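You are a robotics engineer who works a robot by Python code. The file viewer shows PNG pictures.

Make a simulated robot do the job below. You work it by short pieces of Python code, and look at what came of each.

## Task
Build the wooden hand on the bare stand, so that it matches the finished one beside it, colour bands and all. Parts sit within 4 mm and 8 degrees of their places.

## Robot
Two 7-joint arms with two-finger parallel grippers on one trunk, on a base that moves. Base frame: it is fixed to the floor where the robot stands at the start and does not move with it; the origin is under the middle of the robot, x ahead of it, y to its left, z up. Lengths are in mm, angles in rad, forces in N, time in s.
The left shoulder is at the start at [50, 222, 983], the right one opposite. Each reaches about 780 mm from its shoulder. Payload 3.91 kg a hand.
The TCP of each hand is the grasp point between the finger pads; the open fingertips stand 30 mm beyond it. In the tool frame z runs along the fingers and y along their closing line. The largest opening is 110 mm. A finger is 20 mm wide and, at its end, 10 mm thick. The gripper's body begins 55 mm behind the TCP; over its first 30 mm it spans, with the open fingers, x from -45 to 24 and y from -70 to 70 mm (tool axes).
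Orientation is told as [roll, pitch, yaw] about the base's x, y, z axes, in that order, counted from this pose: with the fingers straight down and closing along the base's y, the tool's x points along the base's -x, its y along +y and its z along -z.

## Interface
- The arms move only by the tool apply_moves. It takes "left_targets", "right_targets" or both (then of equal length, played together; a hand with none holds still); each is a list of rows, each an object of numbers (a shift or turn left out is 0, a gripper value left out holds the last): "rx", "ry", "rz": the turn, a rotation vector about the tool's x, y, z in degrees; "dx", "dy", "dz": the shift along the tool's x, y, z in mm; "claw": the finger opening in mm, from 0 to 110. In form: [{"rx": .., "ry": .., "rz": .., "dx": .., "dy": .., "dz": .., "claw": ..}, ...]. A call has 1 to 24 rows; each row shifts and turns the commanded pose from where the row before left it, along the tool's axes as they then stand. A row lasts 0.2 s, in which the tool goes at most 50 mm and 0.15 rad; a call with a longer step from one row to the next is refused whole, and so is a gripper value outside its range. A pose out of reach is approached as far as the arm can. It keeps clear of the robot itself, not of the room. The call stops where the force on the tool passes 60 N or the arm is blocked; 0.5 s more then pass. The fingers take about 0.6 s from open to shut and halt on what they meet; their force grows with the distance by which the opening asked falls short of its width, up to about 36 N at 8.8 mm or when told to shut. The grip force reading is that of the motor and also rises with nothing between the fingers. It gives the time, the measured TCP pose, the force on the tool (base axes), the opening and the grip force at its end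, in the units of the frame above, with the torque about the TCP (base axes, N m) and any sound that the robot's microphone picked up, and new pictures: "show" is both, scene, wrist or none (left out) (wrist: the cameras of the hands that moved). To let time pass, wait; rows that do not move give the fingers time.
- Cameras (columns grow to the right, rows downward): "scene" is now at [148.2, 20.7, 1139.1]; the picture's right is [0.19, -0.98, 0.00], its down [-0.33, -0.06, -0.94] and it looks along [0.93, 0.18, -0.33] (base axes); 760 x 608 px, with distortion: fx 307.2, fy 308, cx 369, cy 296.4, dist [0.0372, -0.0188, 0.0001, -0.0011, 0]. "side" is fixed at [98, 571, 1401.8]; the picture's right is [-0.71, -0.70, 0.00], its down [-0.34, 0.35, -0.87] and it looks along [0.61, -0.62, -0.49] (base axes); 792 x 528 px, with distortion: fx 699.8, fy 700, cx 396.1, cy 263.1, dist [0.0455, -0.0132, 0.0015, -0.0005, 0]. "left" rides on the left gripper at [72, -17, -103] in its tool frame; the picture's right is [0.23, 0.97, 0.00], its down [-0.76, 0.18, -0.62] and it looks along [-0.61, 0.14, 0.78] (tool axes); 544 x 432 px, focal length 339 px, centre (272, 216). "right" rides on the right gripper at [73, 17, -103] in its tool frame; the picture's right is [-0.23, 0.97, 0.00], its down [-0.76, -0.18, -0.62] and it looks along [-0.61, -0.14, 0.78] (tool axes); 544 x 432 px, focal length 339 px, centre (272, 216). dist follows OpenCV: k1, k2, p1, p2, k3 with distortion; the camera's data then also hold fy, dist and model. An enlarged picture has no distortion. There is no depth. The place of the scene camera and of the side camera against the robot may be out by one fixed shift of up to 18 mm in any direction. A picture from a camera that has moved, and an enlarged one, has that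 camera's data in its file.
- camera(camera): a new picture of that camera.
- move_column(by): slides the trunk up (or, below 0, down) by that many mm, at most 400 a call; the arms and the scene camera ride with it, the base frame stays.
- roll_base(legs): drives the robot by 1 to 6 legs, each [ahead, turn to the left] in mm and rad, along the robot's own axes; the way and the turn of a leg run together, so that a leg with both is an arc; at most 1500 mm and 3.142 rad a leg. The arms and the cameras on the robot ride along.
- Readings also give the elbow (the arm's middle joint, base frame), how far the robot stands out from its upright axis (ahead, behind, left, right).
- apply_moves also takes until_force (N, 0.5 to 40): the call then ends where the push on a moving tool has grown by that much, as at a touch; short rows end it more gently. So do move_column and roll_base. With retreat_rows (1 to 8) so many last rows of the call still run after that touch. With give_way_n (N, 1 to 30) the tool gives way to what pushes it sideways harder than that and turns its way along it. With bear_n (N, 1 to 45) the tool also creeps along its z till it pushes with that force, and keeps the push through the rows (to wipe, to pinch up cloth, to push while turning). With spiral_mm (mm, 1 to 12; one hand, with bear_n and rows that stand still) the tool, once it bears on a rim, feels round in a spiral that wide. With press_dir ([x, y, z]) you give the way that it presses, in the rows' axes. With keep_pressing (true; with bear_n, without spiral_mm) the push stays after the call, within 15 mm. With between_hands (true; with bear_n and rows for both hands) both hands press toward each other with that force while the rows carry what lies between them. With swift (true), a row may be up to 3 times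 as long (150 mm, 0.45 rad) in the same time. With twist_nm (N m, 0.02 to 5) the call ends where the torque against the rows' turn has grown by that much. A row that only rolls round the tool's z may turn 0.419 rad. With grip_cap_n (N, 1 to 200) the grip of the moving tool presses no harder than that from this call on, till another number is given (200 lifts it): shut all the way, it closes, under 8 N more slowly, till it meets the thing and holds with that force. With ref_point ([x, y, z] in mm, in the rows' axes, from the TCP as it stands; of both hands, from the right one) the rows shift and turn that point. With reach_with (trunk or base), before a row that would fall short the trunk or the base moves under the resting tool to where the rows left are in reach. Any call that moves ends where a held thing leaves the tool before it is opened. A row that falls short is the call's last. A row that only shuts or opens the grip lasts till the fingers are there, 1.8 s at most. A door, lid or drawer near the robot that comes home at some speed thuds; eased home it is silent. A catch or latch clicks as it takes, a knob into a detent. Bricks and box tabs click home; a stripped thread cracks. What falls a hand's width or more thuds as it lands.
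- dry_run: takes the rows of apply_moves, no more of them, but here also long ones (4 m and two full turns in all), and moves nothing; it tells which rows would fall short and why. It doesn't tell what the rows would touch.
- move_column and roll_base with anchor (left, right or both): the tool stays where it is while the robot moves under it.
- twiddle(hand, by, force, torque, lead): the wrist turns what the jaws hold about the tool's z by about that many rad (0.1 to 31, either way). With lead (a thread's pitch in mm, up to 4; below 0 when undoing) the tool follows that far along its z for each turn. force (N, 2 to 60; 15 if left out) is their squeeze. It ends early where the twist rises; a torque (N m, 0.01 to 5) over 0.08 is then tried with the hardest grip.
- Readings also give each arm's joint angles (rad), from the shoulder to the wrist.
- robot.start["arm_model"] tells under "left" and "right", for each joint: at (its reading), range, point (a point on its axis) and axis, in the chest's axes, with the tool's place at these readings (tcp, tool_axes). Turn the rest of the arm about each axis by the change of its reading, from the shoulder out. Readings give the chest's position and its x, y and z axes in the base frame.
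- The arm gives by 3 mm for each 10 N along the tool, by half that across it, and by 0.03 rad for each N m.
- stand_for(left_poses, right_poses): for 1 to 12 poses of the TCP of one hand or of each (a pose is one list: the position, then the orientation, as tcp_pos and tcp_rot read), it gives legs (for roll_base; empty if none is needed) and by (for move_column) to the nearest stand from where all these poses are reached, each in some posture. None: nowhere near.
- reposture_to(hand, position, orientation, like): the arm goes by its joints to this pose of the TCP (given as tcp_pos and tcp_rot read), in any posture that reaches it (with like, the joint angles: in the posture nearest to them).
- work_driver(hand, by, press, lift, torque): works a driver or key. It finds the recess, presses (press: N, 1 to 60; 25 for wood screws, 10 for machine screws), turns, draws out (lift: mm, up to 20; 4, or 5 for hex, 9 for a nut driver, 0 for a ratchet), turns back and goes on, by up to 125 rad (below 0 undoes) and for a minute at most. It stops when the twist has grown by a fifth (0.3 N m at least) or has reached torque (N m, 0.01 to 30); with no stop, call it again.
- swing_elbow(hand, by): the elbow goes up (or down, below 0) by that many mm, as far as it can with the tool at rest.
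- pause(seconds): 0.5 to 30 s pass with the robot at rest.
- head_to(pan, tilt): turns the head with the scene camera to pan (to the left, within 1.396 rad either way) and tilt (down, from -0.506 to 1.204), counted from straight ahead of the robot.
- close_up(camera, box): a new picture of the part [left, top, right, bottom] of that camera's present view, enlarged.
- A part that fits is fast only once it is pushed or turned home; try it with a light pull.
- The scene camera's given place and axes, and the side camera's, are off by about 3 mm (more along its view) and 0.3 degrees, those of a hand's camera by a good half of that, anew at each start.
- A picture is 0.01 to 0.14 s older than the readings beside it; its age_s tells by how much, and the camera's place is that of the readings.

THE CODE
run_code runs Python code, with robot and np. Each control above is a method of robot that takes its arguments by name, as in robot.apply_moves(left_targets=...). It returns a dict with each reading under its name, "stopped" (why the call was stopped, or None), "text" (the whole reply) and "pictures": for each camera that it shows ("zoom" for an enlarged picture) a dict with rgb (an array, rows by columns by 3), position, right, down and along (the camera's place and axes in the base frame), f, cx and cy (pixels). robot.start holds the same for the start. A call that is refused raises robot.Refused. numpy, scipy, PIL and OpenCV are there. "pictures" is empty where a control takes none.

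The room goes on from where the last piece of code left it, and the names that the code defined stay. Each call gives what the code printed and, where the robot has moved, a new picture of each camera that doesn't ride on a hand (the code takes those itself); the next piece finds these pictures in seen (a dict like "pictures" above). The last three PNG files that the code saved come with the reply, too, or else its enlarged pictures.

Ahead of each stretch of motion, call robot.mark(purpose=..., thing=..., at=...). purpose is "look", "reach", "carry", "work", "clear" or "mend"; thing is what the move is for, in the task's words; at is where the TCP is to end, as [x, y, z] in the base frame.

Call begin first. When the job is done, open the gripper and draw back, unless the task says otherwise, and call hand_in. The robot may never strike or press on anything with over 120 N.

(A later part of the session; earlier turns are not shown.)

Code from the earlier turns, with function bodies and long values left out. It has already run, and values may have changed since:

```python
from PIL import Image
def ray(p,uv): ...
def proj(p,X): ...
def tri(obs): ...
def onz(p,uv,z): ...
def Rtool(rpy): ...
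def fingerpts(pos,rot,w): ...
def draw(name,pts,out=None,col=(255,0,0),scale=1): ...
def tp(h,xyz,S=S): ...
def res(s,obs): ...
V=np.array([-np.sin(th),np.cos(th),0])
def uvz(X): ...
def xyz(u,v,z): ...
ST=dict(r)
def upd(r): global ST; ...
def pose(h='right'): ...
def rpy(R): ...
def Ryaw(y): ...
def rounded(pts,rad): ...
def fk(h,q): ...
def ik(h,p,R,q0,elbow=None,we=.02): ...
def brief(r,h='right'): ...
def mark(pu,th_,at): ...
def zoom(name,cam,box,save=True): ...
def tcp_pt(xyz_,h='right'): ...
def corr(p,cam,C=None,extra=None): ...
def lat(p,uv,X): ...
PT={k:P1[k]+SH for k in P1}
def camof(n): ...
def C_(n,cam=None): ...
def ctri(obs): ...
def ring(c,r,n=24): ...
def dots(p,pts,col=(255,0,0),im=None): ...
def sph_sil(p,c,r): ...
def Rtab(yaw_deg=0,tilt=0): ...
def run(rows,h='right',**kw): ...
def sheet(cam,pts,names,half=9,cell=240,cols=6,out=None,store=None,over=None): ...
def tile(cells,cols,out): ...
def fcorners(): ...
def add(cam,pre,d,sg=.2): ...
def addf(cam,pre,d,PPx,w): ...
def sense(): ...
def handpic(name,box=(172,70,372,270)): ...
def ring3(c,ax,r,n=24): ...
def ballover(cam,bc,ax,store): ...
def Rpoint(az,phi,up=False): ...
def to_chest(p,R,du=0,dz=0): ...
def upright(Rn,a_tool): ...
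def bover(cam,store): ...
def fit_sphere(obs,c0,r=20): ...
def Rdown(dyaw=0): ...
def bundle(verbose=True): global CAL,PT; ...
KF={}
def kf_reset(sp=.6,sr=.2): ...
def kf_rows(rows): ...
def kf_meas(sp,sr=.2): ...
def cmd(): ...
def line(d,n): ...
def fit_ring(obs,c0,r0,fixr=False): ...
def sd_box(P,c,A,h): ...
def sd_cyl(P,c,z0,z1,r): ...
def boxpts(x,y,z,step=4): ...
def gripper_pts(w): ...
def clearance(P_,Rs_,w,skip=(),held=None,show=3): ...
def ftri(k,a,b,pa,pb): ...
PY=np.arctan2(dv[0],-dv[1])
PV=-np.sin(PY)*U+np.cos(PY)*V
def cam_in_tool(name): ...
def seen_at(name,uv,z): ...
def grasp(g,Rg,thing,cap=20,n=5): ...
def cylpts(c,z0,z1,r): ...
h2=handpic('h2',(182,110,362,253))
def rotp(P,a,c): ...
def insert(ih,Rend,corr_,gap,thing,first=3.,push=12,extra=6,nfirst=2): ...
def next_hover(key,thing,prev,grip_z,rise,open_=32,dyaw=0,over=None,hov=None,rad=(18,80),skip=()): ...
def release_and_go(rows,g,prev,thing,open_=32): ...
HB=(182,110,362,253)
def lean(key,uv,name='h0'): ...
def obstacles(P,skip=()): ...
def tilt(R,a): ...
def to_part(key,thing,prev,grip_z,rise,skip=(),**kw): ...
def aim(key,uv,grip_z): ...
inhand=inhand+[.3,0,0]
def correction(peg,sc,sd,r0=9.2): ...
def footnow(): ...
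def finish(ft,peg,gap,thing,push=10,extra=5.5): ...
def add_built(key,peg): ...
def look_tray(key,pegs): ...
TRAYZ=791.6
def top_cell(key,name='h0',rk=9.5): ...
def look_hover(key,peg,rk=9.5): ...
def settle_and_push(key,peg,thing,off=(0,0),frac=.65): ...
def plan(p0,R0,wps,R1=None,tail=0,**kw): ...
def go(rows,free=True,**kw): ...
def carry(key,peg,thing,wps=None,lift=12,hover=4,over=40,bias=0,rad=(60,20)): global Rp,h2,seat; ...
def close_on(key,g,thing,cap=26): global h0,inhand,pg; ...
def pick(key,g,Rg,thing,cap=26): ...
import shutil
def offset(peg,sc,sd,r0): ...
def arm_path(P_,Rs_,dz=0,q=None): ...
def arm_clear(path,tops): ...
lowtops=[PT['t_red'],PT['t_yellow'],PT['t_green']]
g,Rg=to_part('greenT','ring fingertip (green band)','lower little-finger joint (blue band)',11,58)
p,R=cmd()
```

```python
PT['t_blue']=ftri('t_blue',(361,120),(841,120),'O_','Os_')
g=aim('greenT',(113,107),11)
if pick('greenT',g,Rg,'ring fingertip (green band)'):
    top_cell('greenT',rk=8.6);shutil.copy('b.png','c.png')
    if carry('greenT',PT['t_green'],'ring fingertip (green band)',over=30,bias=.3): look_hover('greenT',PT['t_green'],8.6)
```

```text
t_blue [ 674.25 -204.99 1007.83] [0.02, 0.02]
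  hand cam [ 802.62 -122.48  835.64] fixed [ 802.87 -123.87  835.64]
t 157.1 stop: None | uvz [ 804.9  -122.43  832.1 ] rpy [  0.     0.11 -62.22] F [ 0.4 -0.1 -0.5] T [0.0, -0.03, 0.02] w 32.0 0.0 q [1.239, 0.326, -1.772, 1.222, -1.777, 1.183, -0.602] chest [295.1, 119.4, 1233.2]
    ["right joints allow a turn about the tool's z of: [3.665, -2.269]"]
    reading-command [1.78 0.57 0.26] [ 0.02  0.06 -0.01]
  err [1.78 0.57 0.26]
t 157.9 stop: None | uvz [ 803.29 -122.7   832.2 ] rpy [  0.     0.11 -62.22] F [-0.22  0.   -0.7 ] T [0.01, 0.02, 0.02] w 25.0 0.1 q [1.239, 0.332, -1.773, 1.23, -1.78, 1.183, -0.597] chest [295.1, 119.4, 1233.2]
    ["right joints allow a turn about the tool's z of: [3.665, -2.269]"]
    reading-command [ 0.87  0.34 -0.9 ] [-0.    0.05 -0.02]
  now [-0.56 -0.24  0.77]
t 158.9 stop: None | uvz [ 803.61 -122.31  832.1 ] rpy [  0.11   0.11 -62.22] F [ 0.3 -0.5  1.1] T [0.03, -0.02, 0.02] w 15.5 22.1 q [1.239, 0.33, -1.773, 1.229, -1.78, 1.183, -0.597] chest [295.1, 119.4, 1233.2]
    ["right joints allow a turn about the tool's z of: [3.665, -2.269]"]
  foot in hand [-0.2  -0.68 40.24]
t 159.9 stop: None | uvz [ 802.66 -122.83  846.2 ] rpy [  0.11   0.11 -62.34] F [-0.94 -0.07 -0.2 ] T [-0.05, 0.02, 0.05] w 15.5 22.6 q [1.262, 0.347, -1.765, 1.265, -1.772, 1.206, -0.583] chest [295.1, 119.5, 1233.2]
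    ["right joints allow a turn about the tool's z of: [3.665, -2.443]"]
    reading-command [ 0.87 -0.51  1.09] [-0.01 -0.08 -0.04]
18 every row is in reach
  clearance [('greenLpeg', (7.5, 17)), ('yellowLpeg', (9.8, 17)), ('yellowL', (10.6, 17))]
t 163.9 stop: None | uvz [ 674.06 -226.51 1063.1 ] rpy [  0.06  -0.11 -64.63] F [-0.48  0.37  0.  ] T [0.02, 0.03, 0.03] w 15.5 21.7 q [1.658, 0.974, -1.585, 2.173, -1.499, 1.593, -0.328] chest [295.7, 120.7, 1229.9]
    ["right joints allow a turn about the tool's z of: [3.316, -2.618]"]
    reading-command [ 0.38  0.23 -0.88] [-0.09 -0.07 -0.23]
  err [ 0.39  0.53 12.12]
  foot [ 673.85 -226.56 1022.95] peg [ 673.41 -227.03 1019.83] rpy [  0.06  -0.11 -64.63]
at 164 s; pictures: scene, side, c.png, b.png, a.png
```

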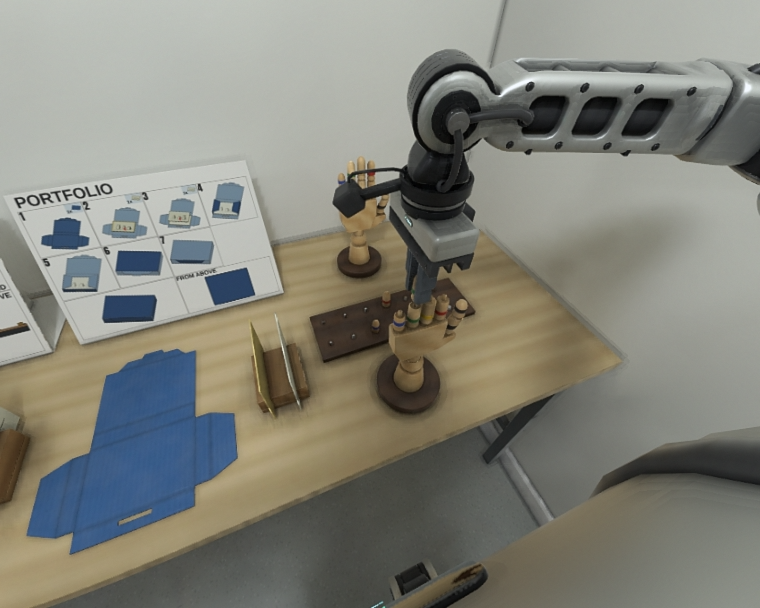

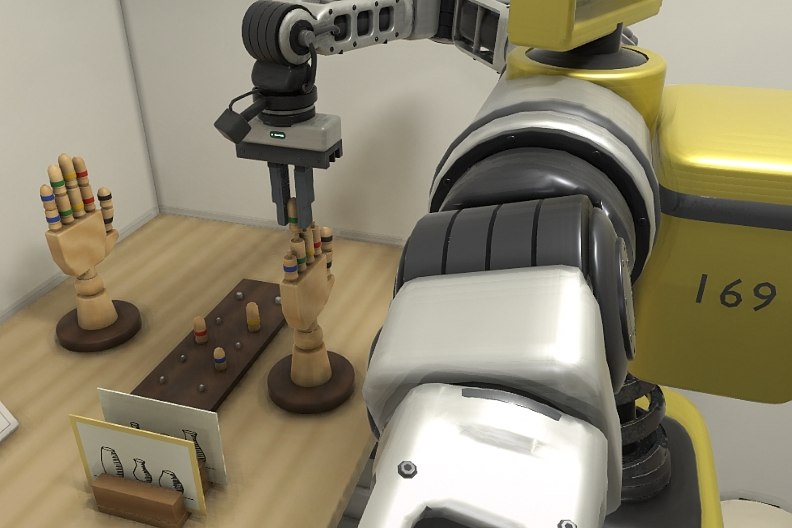

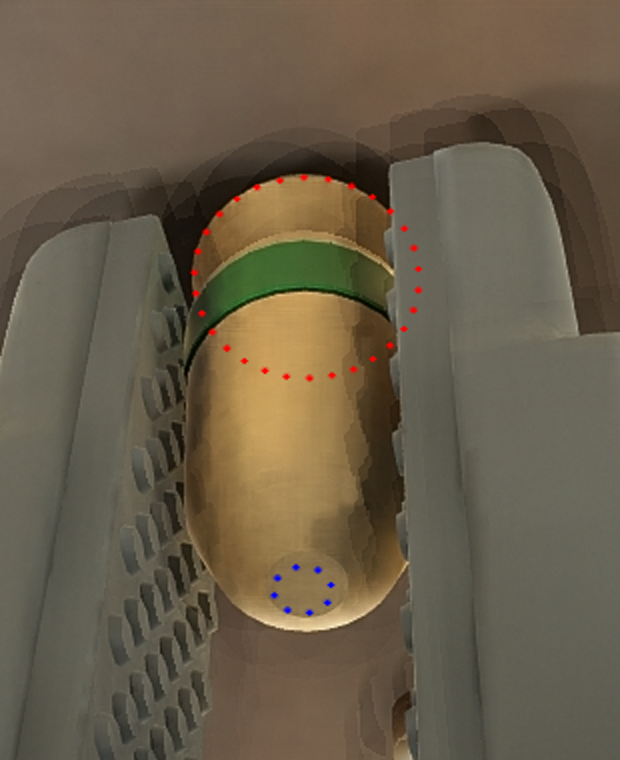

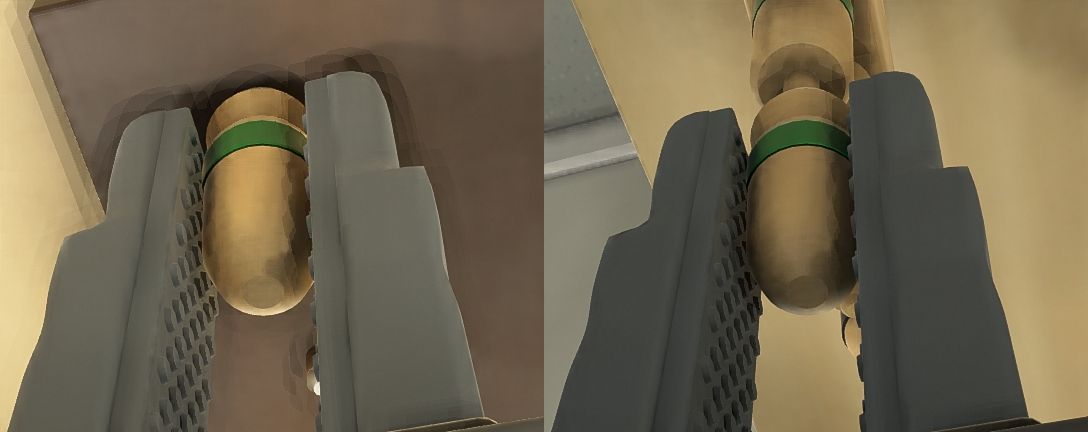

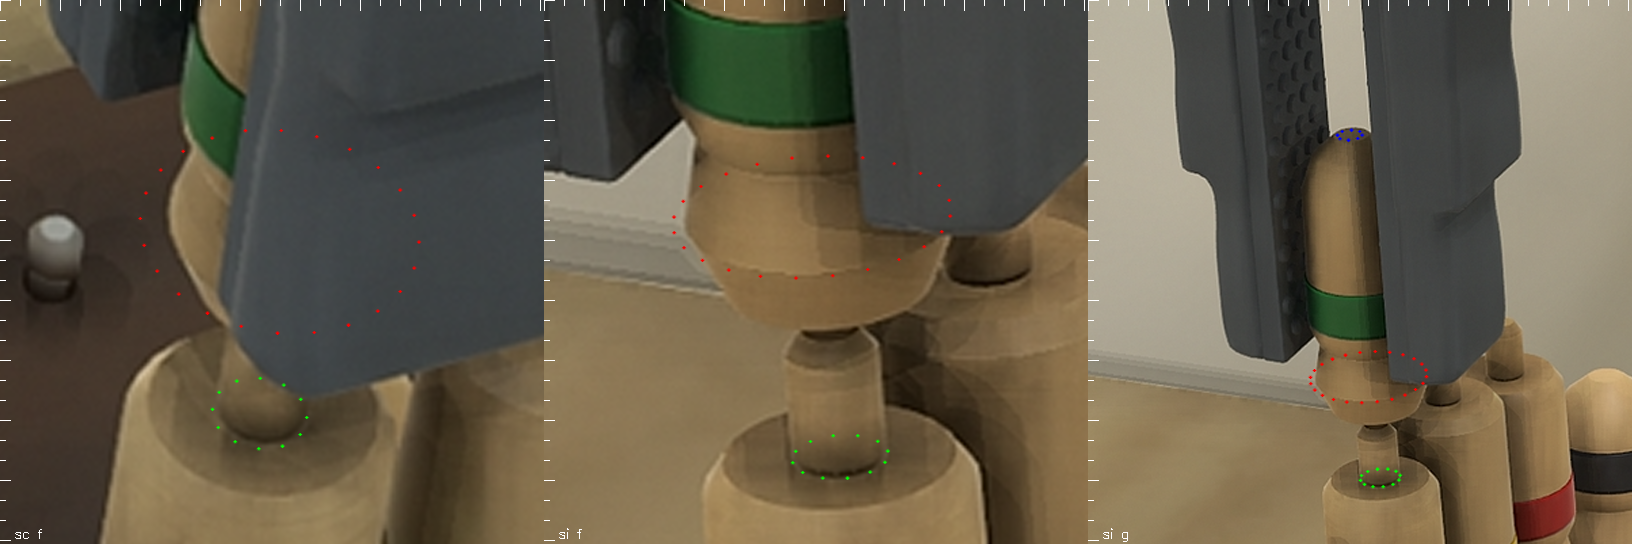

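```python
def push_on(key,peg,thing,off):
    ft=peg-xyz(off[0],off[1],0);e=ft-footnow();print('  needed',uvz(e),'command-reading',uvz(cmd()[0]-sense()[0]))
    if np.linalg.norm(e[:2])>1.4: return settle_and_push(key,peg,thing,off,frac=.8)
    mark('carry',thing,cmd()[0]+e-[0,0,9])
    ok=finish(ft,peg,9-e[2],thing);print('snap' if ok else 'NO SNAP','foot-peg',uvz(footnow()-peg))
    c=peg+[0,0,12];tile(sheet('scene',[c],['f'],half=45,cell=500)+sheet('side',[c],['f'],half=45,cell=500),2,'a.png');return ok
ok=push_on('greenT',PT['t_green'],'ring fingertip (green band)',(-.1,-1.25))
```

```text
needed [-0.34  0.78 -3.12] command-reading [-0.4  -0.16  0.82]
  left over [-0.34  0.78  0.  ]
t 166.5 stop: stopped in row 9 (right hand): the force on the tool changed by as much as was asked; the commanded pose now lies on the row's line, as far along as the tool got | uvz [ 672.6  -225.41 1051.4 ] rpy [  0.06  -0.11 -64.63] F [ 0.24  0.89 -0.2 ] T [0.01, 0.03, 0.03] w 15.6 23.1 q [1.632, 0.972, -1.595, 2.178, -1.531, 1.573, -0.321] chest [295.5, 120.8, 1229.7]
    ["right joints allow a turn about the tool's z of: [3.316, -2.618]", 'heard: snap', "stopped in row 9 (right hand): the force on the tool changed by as much as was asked; the commanded pose now lies on the row's line, as far along as the tool got"]
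  foot moved [ -1.22   0.68 -11.27] of 12.119200399709712
snap foot-peg [-0.78  1.14 -8.15]
at 167 s; pictures: scene, side, a.png
```

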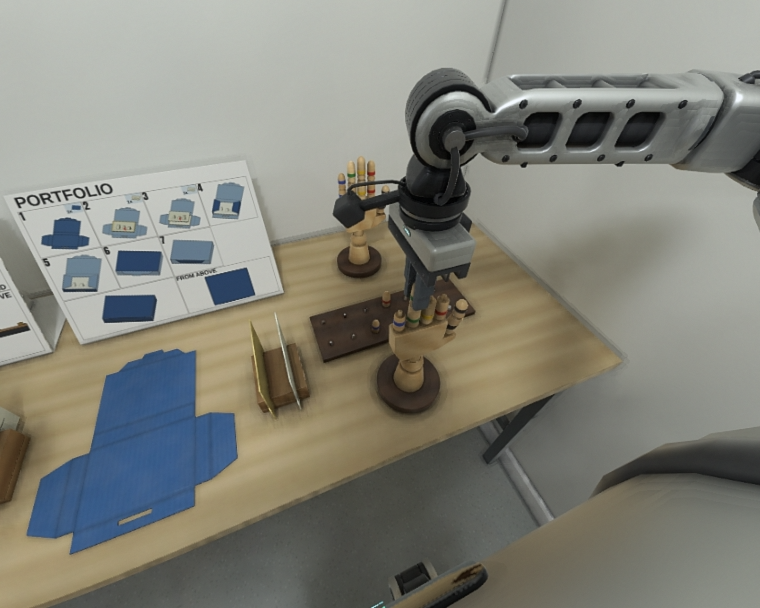

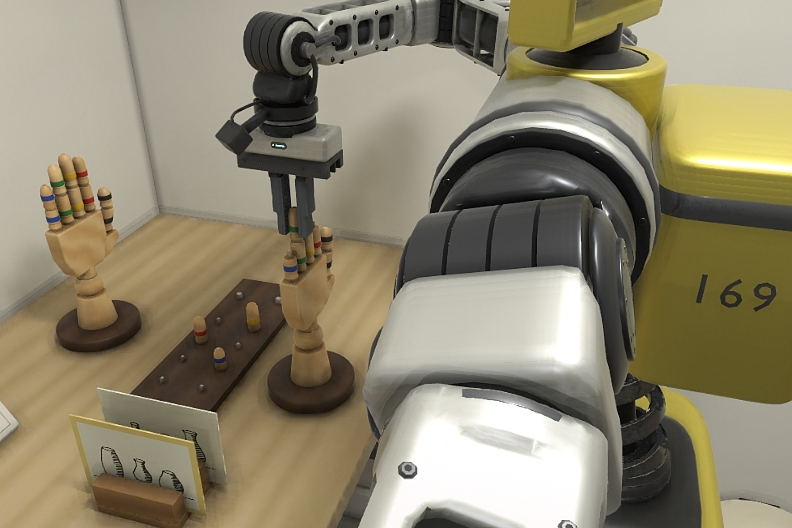

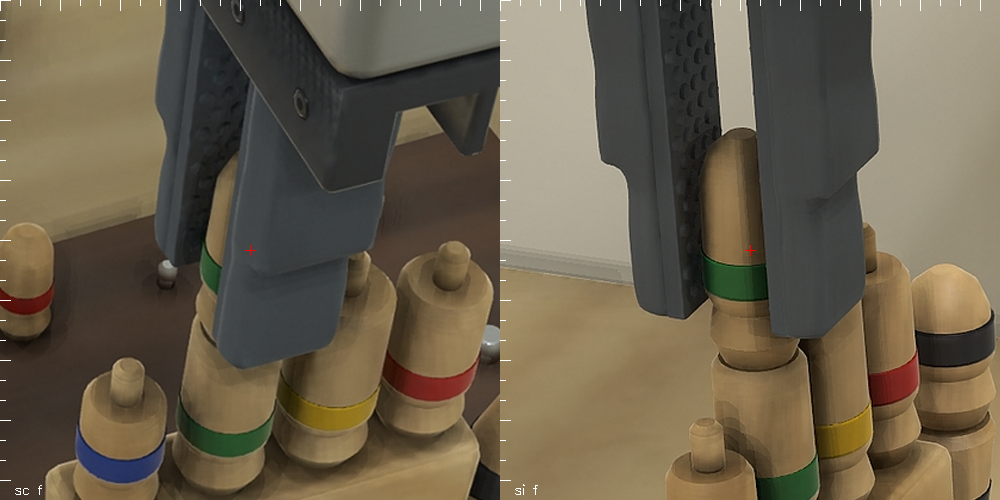

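```python
add_built('greenT',PT['t_green']);PT['e_green']=PT['t_green']+[0,0,PT['greenT'][2]-TRAYZ-9]
tops=lowtops+[PT['e_green']]
p,R=cmd();g_=np.r_[PT['blueT'][:2],832.6];_,P_,Rs_=plan(p,R,[p+[0,0,62],g_+[0,0,255],g_],Rdown(0),n=12,rad=[18,80]);print('arm',arm_clear(arm_path(P_,Rs_),tops))
g,Rg=to_part('blueT','little fingertip (blue band)','ring fingertip (green band)',10,62)
look_tray('blueT',['t_blue','e_green'])
```

```text
arm 24.441528750630766
t 167.1 stop: None | uvz [ 672.64 -225.54 1051.4 ] rpy [  0.06  -0.11 -64.63] F [ 0.33  0.62 -0.5 ] T [0.01, -0.02, -0.01] w 31.7 0.0 q [1.632, 0.972, -1.595, 2.178, -1.531, 1.573, -0.321] chest [295.7, 120.7, 1229.8]
    ["right joints allow a turn about the tool's z of: [3.316, -2.618]"]
14 every row is in reach
  clearance [('greenT', (5.6, 0)), ('blueT', (10.8, 13)), ('greenLpeg', (12.4, 0))]
t 170.4 stop: None | uvz [ 801.8  -222.87  865.2 ] rpy [ -0.11  -0.17 -62.4 ] F [0.38 0.93 0.3 ] T [-0.02, 0.02, 0.0] w 31.7 0.0 q [1.286, 0.625, -1.73, 1.421, -1.761, 1.222, -0.721] chest [295.0, 121.3, 1231.8]
    ["right joints allow a turn about the tool's z of: [3.84, -2.269]"]
    reading-command [-0.27  0.15  0.17] [-0.17  0.1  -0.12]
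  elbow [ 609.18 -409.59 1158.8 ]
at 170 s; pictures: scene, side, a.png
```

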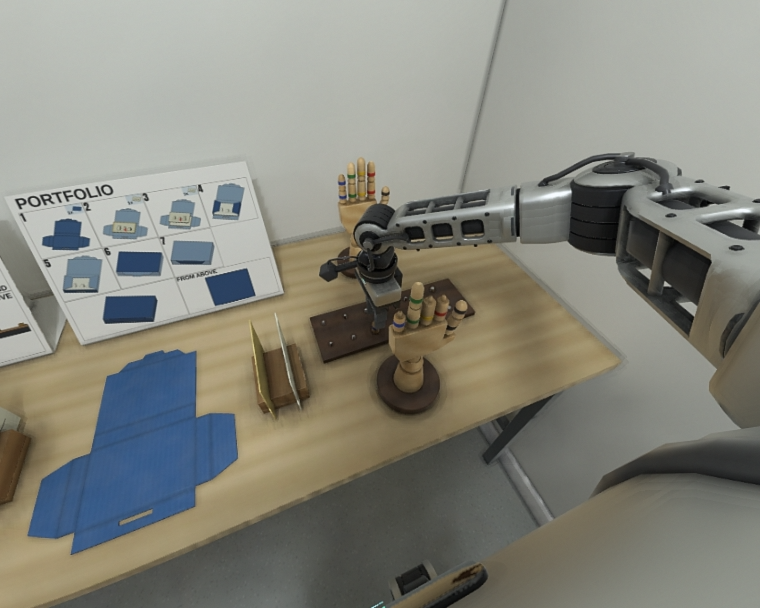

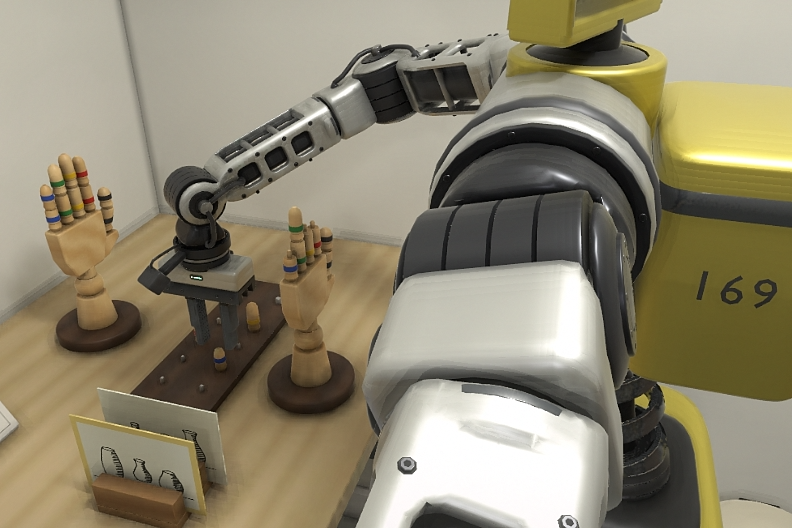

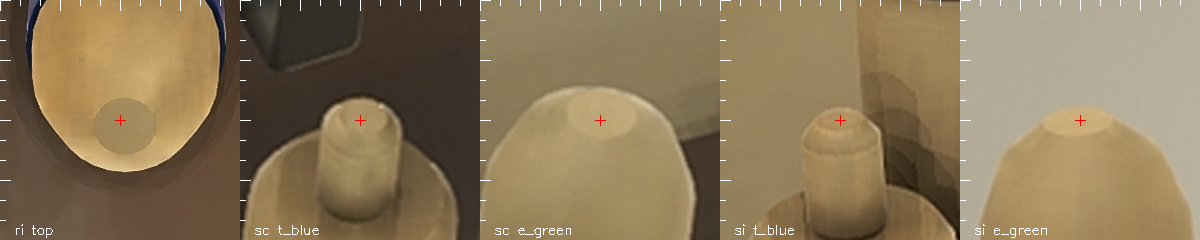

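```python
g=aim('blueT',(125,126),10)
if pick('blueT',g,Rg,'little fingertip (blue band)'):
    top_cell('blueT',rk=7.8);shutil.copy('b.png','c.png')
    s_=PT['t_blue']-[0,0,9]-Rdown(np.degrees(PY))@inhand;p=cmd()[0]
    if carry('blueT',PT['t_blue'],'little fingertip (blue band)',wps=[np.r_[p[:2],s_[2]+25]+20*V,s_+[0,0,42]+8*PV],bias=.8): look_hover('blueT',PT['t_blue'],7.8)
```

```text
hand cam [ 802.78 -223.33  826.54] fixed [ 802.39 -223.34  826.54]
t 171.8 stop: None | uvz [ 805.   -223.66  831.9 ] rpy [ -0.11  -0.17 -62.4 ] F [-0.04  0.14 -0.5 ] T [-0.05, 0.02, 0.02] w 31.7 0.1 q [1.225, 0.583, -1.742, 1.328, -1.782, 1.161, -0.754] chest [295.0, 121.3, 1231.8]
    ["right joints allow a turn about the tool's z of: [3.84, -2.269]"]
    reading-command [1.72 0.27 0.22] [-0.17  0.09 -0.14]
  err [1.72 0.27 0.22]
t 172.6 stop: None | uvz [ 802.03 -222.43  830.  ] rpy [ -0.11  -0.17 -62.4 ] F [-0.75  0.51  1.  ] T [-0.02, -0.01, -0.01] w 24.7 0.0 q [1.223, 0.586, -1.742, 1.335, -1.787, 1.159, -0.749] chest [295.0, 121.3, 1231.8]
    ["right joints allow a turn about the tool's z of: [3.84, -2.269]"]
    reading-command [-0.11  1.13 -1.52] [-0.14  0.09 -0.12]
  now [ 0.41 -1.04  1.42]
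t 174.0 stop: None | uvz [ 802.03 -222.43  829.9 ] rpy [ -0.11  -0.17 -62.4 ] F [ 0.17 -0.32  0.3 ] T [0.06, -0.01, 0.01] w 14.7 21.9 q [1.223, 0.586, -1.744, 1.335, -1.787, 1.159, -0.747] chest [295.0, 121.3, 1231.8]
    ["right joints allow a turn about the tool's z of: [3.84, -2.269]"]
  foot in hand [-0.92  0.45 38.49]
t 175.0 stop: None | uvz [ 802.45 -223.78  842.9 ] rpy [ -0.11  -0.17 -62.4 ] F [0.46 0.44 0.8 ] T [-0.02, 0.0, 0.0] w 14.7 22.1 q [1.244, 0.6, -1.735, 1.365, -1.78, 1.182, -0.738] chest [295.0, 121.3, 1231.8]
    ["right joints allow a turn about the tool's z of: [3.84, -2.269]"]
    reading-command [0.37 0.17 0.07] [-0.07  0.05 -0.14]
16 every row is in reach
  clearance [('greenT', (3.7, 15)), ('greenL', (3.8, 15)), ('blueLpeg', (7.1, 15))]
t 178.4 stop: None | uvz [ 672.54 -203.45 1050.8 ] rpy [ -0.23   0.4  -64.4 ] F [-0.23 -0.22  0.5 ] T [0.01, -0.01, 0.0] w 14.7 22.1 q [1.611, 0.897, -1.581, 2.162, -1.534, 1.571, -0.269] chest [294.7, 120.8, 1230.7]
    ["right joints allow a turn about the tool's z of: [3.142, -2.618]"]
    reading-command [-1.67 -0.5   0.5 ] [0.33 0.22 0.08]
  err [-1.64  0.3  13.5 ]
  foot [ 672.46 -204.47 1012.32] peg [ 674.25 -204.99 1007.83] rpy [ -0.23   0.4  -64.4 ]
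at 178 s; pictures: scene, side, c.png, b.png, a.png
```

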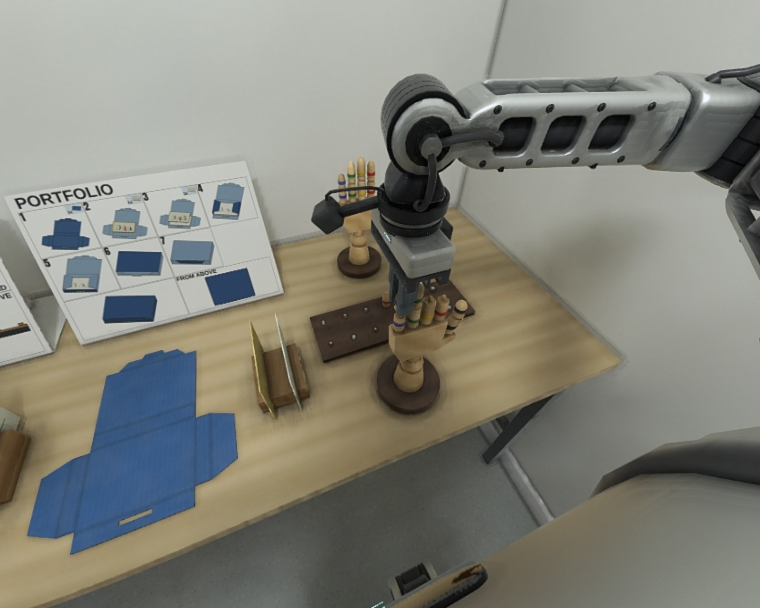

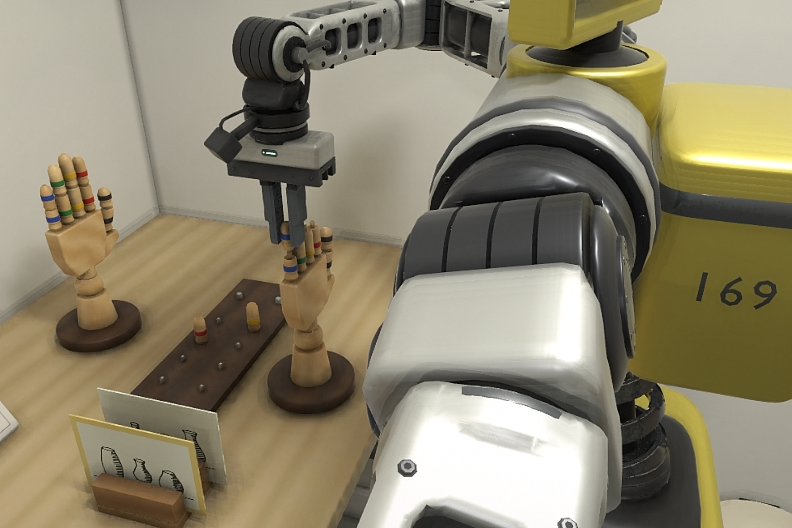

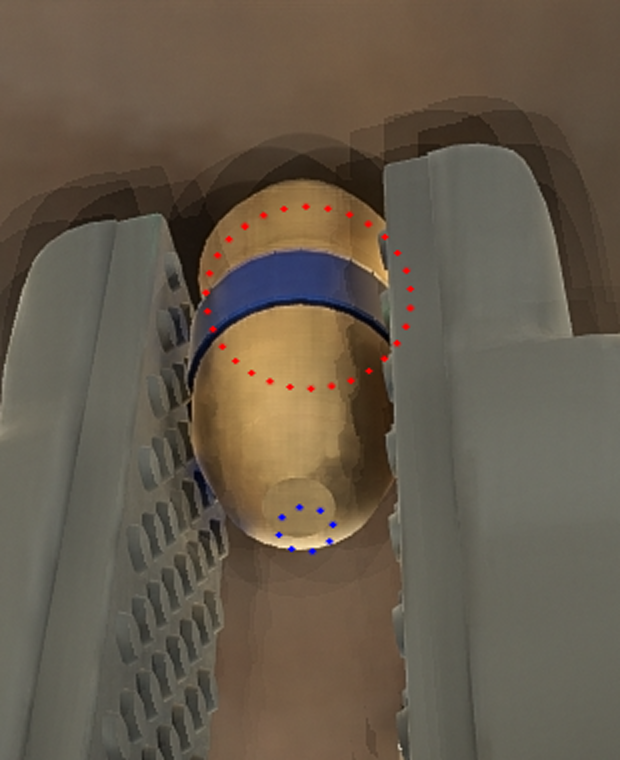

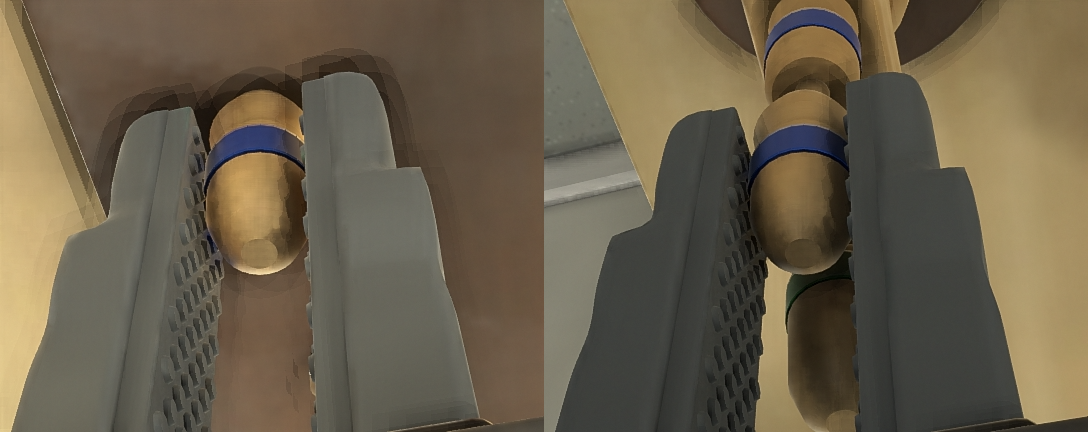

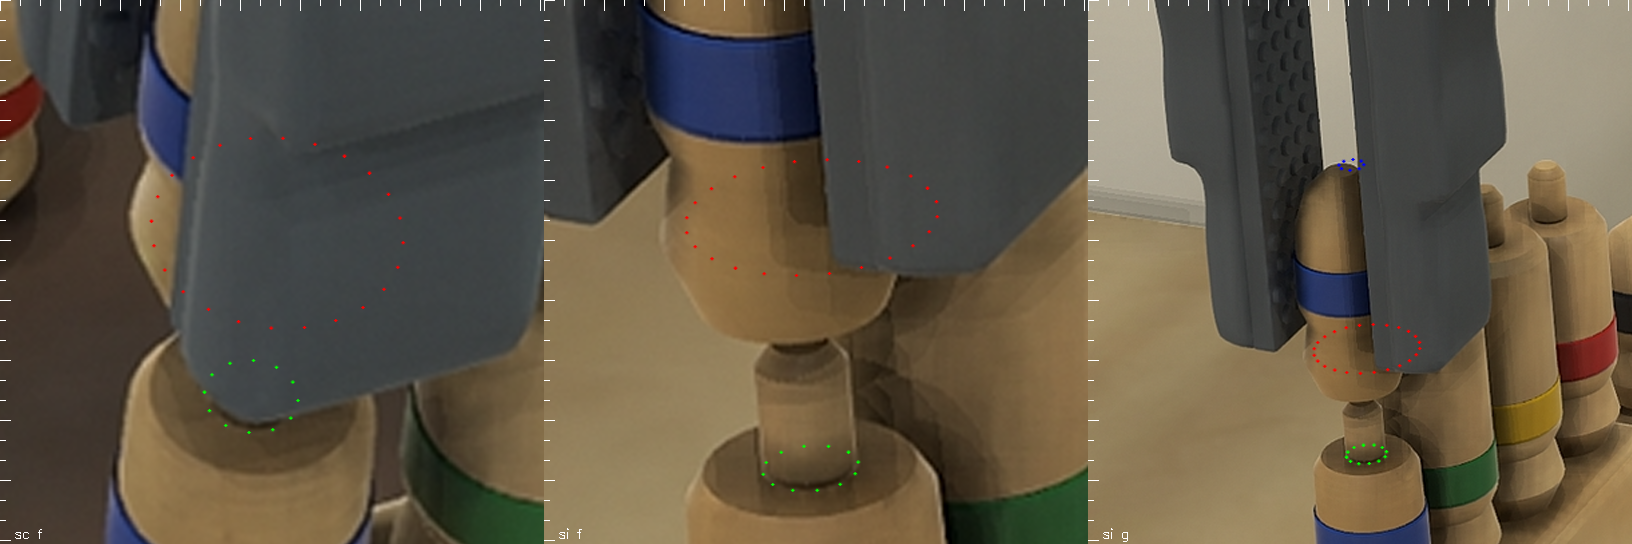

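```python
def two_step(key,peg,thing,off):
    ft=peg-xyz(off[0],off[1],0);e=ft-footnow();dc=cmd()[0]-sense()[0];mark('carry',thing,cmd()[0]+e-[0,0,9])
    s=e-.5*dc;s[2]=min(0,e[2]+2.2);go(line(s,2));e=ft-footnow();print('  now',uvz(e))
    if np.linalg.norm(e[:2])>1.7: print('NOT PUSHED');look_hover(key,peg);return False
    ok=finish(ft,peg,9-e[2],thing);print('snap' if ok else 'NO SNAP','foot-peg',uvz(footnow()-peg))
    c=peg+[0,0,12];tile(sheet('scene',[c],['f'],half=45,cell=500)+sheet('side',[c],['f'],half=45,cell=500),2,'a.png');return ok
ok=two_step('blueT',PT['t_blue'],'little fingertip (blue band)',(1.1,1.0))
```

```text
t 179.1 stop: None | uvz [ 674.35 -204.74 1047.3 ] rpy [ -0.23   0.4  -64.4 ] F [ 0.85  0.12 -0.1 ] T [-0.01, -0.04, 0.0] w 14.7 21.6 q [1.606, 0.904, -1.583, 2.166, -1.541, 1.567, -0.271] chest [294.7, 120.8, 1230.7]
    ["right joints allow a turn about the tool's z of: [3.142, -2.618]"]
    reading-command [ 0.06 -0.41 -0.11] [0.29 0.14 0.1 ]
  now [-0.9   0.24 -1.66]
  left over [-0.9   0.24  0.  ]
t 180.9 stop: stopped in row 6 (right hand): the force on the tool changed by as much as was asked; the commanded pose now lies on the row's line, as far along as the tool got | uvz [ 672.61 -206.53 1039.7 ] rpy [ -0.34   0.29 -64.4 ] F [ 0.14  0.04 -3.3 ] T [0.02, -0.01, 0.0] w 14.7 22.0 q [1.587, 0.901, -1.593, 2.162, -1.564, 1.555, -0.271] chest [294.9, 120.8, 1230.5]
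    ["right joints allow a turn about the tool's z of: [3.142, -2.618]", "stopped in row 6 (right hand): the force on the tool changed by as much as was asked; the commanded pose now lies on the row's line, as far along as the tool got"]
  foot moved [-0.99  0.14 -8.36] of 10.664808792399867
NO SNAP foot-peg [-1.2  -1.09 -6.7 ]
at 181 s; pictures: scene, side, a.png
```

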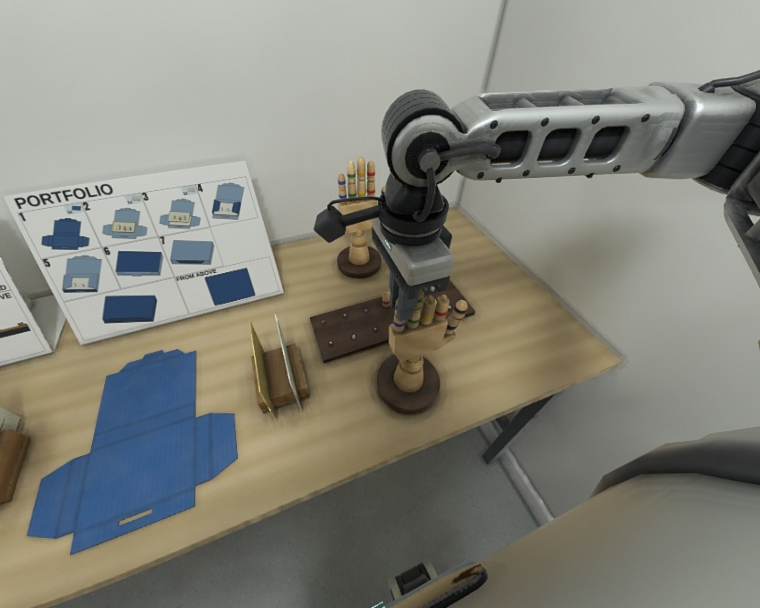

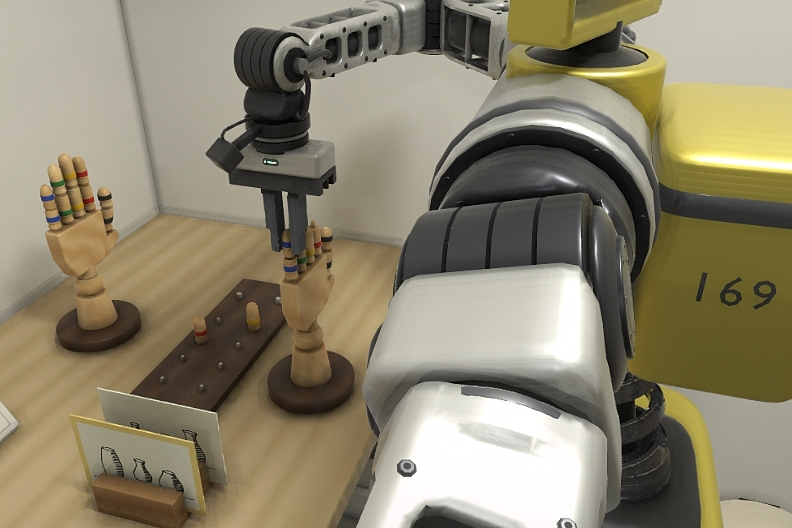

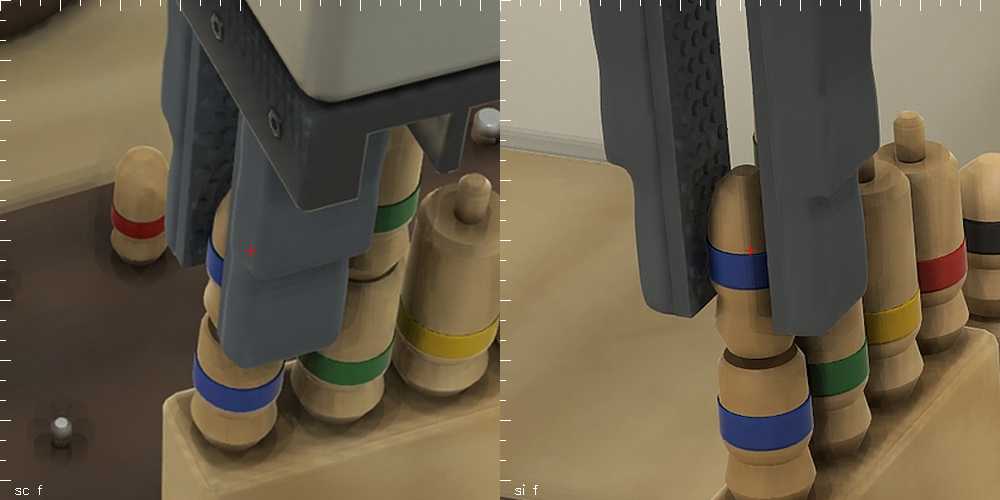

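```python
pk=PT['t_blue'];c=pk-[0,0,6]
ov=[(ring(pk-[0,0,9],6.6),(0,255,0)),(ring(pk+[0,0,PT['blueT'][2]-TRAYZ-9],1.8,8),(0,0,255))]
cells=sheet('side',[c],['f'],half=15,cell=520,store='J_',over=ov)+sheet('side',[pk+[0,0,5]],['g'],half=32,cell=520,over=ov)+sheet('side',[PT['m_blue']-[0,0,32]],['model'],half=15,cell=520,over=[])
tile(cells,3,'a.png')
h3=handpic('h3',HB);Image.fromarray(np.hstack([h2['rgb'],h3['rgb']])).save('b.png')
```

```text
at 181 s; pictures: a.png, b.png
```

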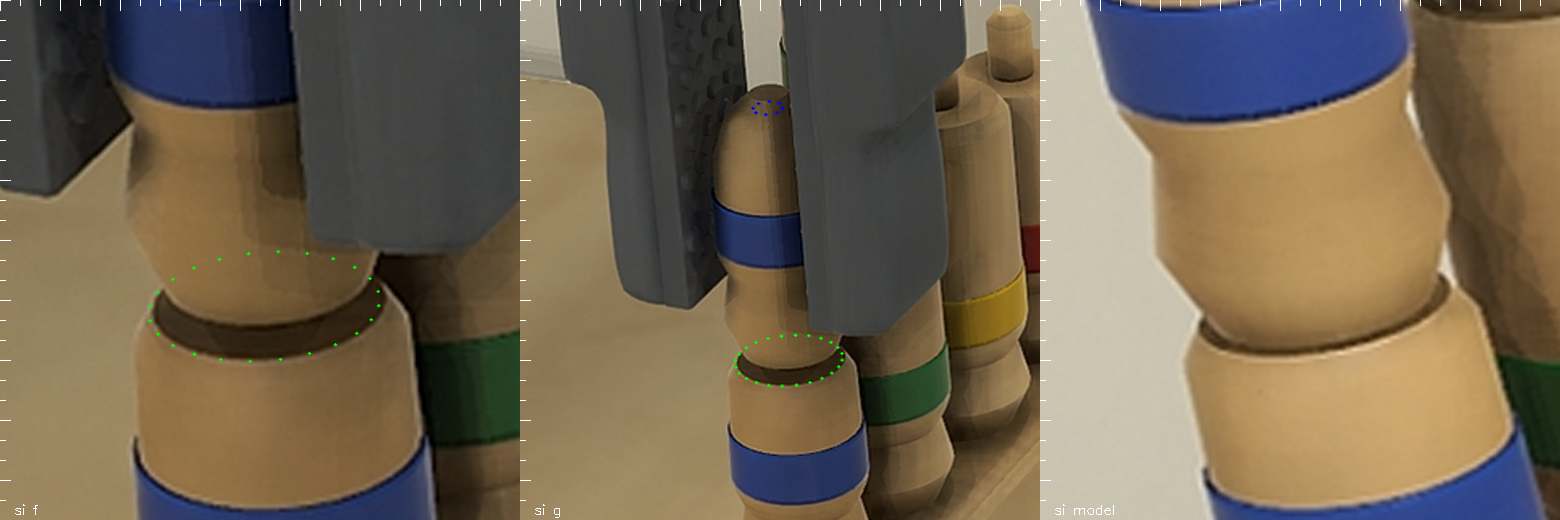

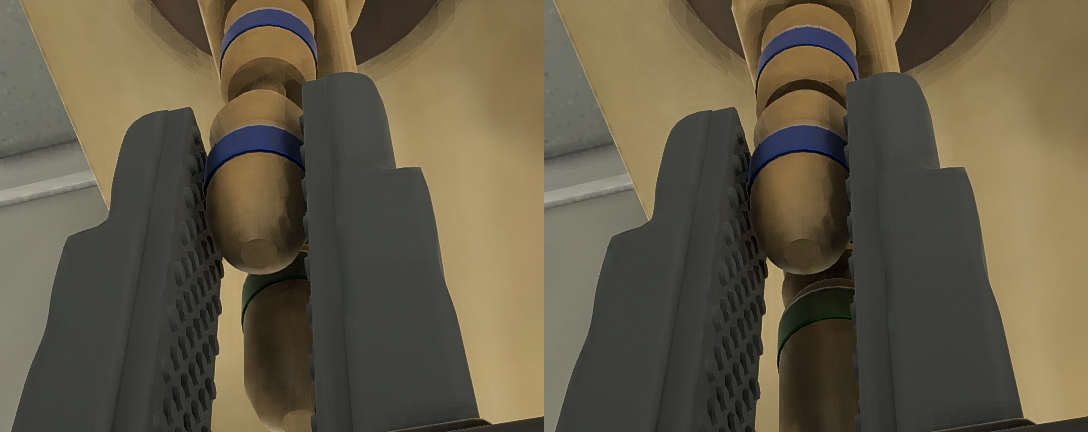

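```python
mark('work','little fingertip (blue band)',cmd()[0]-[0,0,2])
f0=footnow()
run([dict(claw=0)],grip_cap_n=36)
rows=line([0,0,-9],8);r=run(rows,until_force=18);print(uvz(footnow()-f0))
cells=sheet('side',[c],['f'],half=15,cell=520,store='J_',over=ov)+sheet('side',[pk+[0,0,5]],['g'],half=32,cell=520,over=ov);tile(cells,2,'a.png')
```

```text
t 181.5 stop: None | uvz [ 672.52 -206.49 1039.7 ] rpy [  0.29   0.   -64.29] F [ 0.22 -0.23 -3.7 ] T [0.03, -0.04, 0.01] w 14.6 35.6 q [1.587, 0.901, -1.593, 2.168, -1.571, 1.555, -0.265] chest [294.9, 120.8, 1230.7]
    ["right joints allow a turn about the tool's z of: [3.142, -2.618]"]
t 183.3 stop: None | uvz [ 672.89 -203.86 1038.2 ] rpy [  0.52   0.11 -64.29] F [1.33 1.67 9.8 ] T [0.02, 0.03, -0.02] w 14.6 36.0 q [1.58, 0.904, -1.595, 2.173, -1.583, 1.548, -0.265] chest [294.2, 121.0, 1230.8]
    ["right joints allow a turn about the tool's z of: [3.142, -2.618]", 'heard: snap']
[ 0.41  0.57 -1.59]
at 183 s; pictures: scene, side, a.png
```

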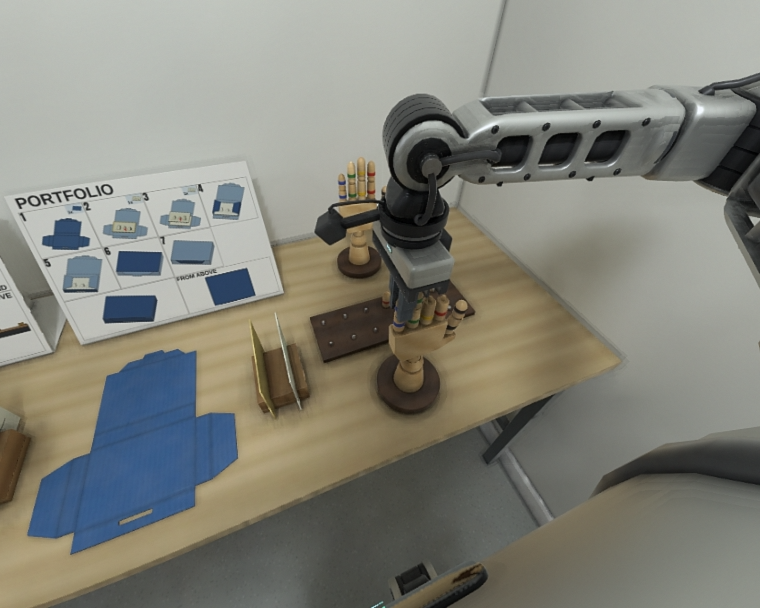

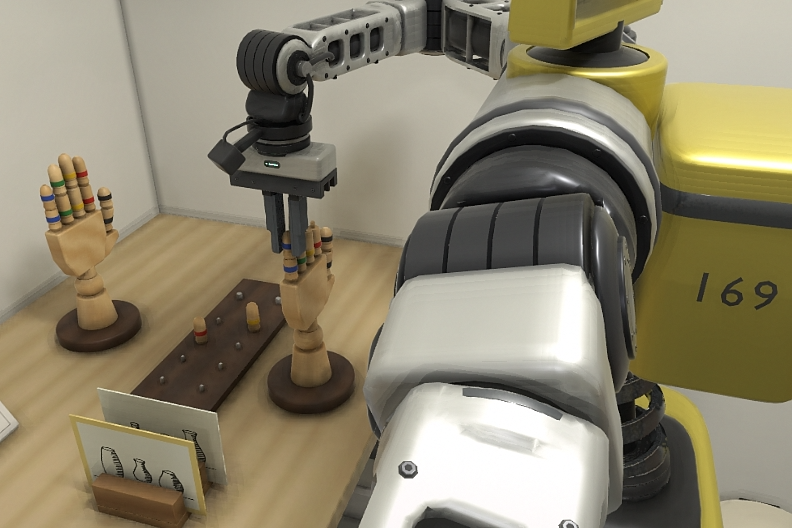

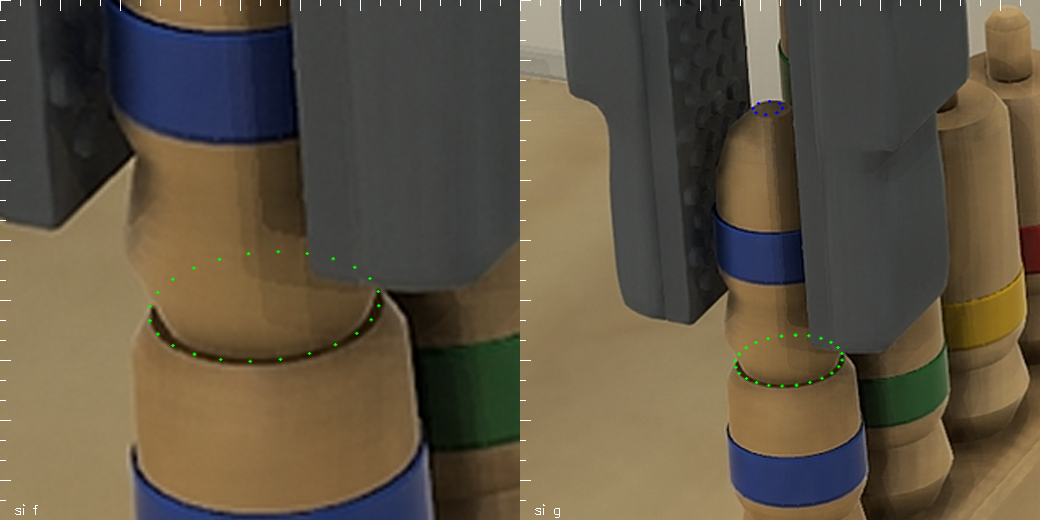

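```python
add_built('blueT',PT['t_blue']);PT['e_blue']=PT['t_blue']+[0,0,PT['blueT'][2]-TRAYZ-9]
mark('clear','little fingertip (blue band)',cmd()[0]+[0,0,70]);run([dict(claw=32)])
KF['p']=sense()[0];KF['P'][:3,:]=0;KF['P'][:,:3]=0;KF['P'][:3,:3]=np.diag([1,1,16.])
KF['p'][2]=min(KF['p'][2],1033)
rows,g,Rg,ok,c=next_hover('yellowT','','',11,78,hov=12)
if ok and c>1.5:
    mark('reach','middle fingertip (yellow band)',g);go(rows);print(uvz(ST['right_elbow']))
    look_tray('yellowT',['t_yellow','e_blue'])
```

```text
t 184.3 stop: None | uvz [ 672.8  -204.03 1038.4 ] rpy [  0.52   0.11 -64.29] F [-0.17  0.54  0.2 ] T [0.0, 0.03, 0.0] w 31.9 0.0 q [1.581, 0.904, -1.593, 2.175, -1.583, 1.55, -0.264] chest [294.7, 120.8, 1230.7]
    ["right joints allow a turn about the tool's z of: [3.142, -2.618]"]
16 every row is in reach
  clearance [('blueT', (5.2, 2)), ('blueL', (6.6, 0)), ('greenL', (9.5, 0))]
t 187.8 stop: None | uvz [ 801.72 -325.93  882.3 ] rpy [ -0.23  -0.11 -62.17] F [ 0.42  0.8  -0.4 ] T [0.02, -0.04, 0.01] w 31.9 0.0 q [1.283, 0.855, -1.662, 1.431, -1.723, 1.244, -0.96] chest [295.5, 120.7, 1229.7]
    ["right joints allow a turn about the tool's z of: [4.014, -1.92]"]
    reading-command [-0.16 -3.24  0.09] [-0.1   0.22  0.02]
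[ 568.66 -465.44 1167.6 ]
at 188 s; pictures: scene, side, a.png
```

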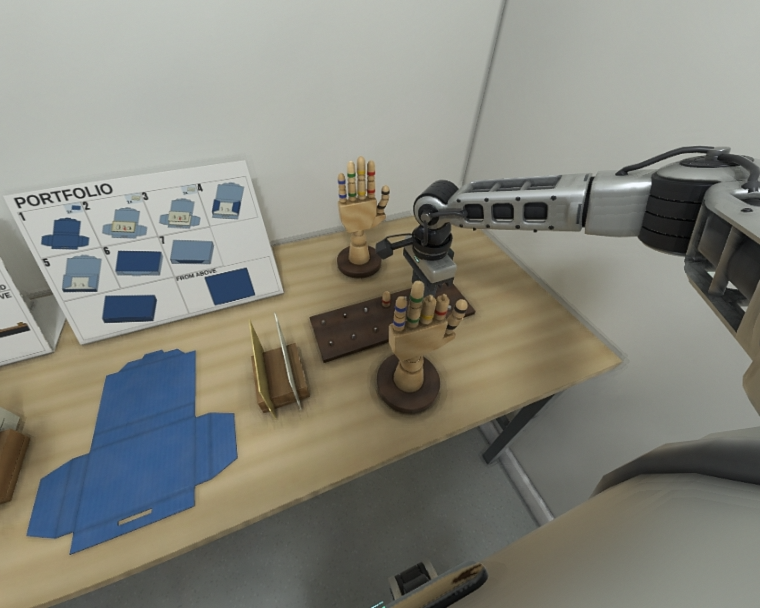

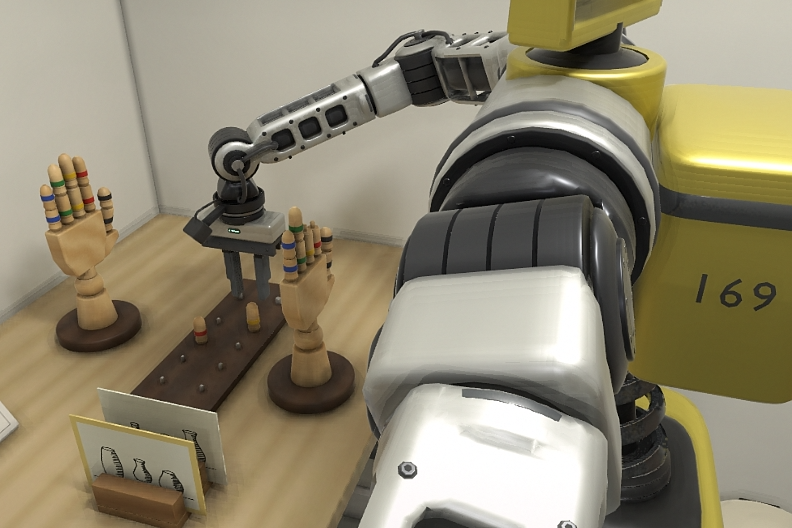

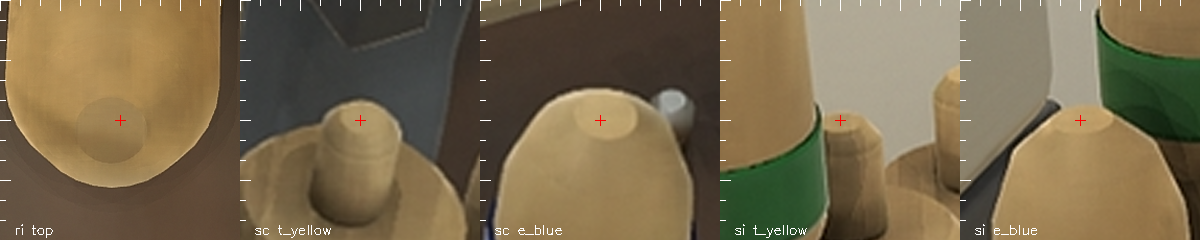

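```python
KF['p']=.5*KF['p']+.5*sense()[0]
g=aim('yellowT',(112,130),11)
if pick('yellowT',g,Rg,'middle fingertip (yellow band)',cap=30): top_cell('yellowT',rk=8.9)
```

```text
hand cam [ 801.45 -323.57  839.78] fixed [ 801.64 -322.91  839.78]
t 189.4 stop: None | uvz [ 802.33 -322.63  831.9 ] rpy [ -0.11  -0.11 -62.17] F [-0.09  0.05  0.2 ] T [0.0, -0.02, -0.01] w 31.9 0.1 q [1.215, 0.791, -1.714, 1.328, -1.735, 1.133, -0.979] chest [296.0, 121.5, 1228.0]
    ["right joints allow a turn about the tool's z of: [4.014, -1.92]"]
    reading-command [ 0.26  0.87 -0.75] [-0.06  0.11  0.05]
  err [ 0.26  0.87 -0.75]
t 190.4 stop: None | uvz [ 802.51 -322.5   831.9 ] rpy [ -0.11  -0.11 -62.17] F [-0.47 -0.88  0.4 ] T [0.02, -0.04, -0.01] w 16.8 25.3 q [1.215, 0.792, -1.714, 1.33, -1.735, 1.131, -0.977] chest [296.0, 121.6, 1228.0]
    ["right joints allow a turn about the tool's z of: [4.014, -1.92]"]
  foot in hand [-0.94 -0.4  40.29]
at 190 s; pictures: scene, side, b.png
```

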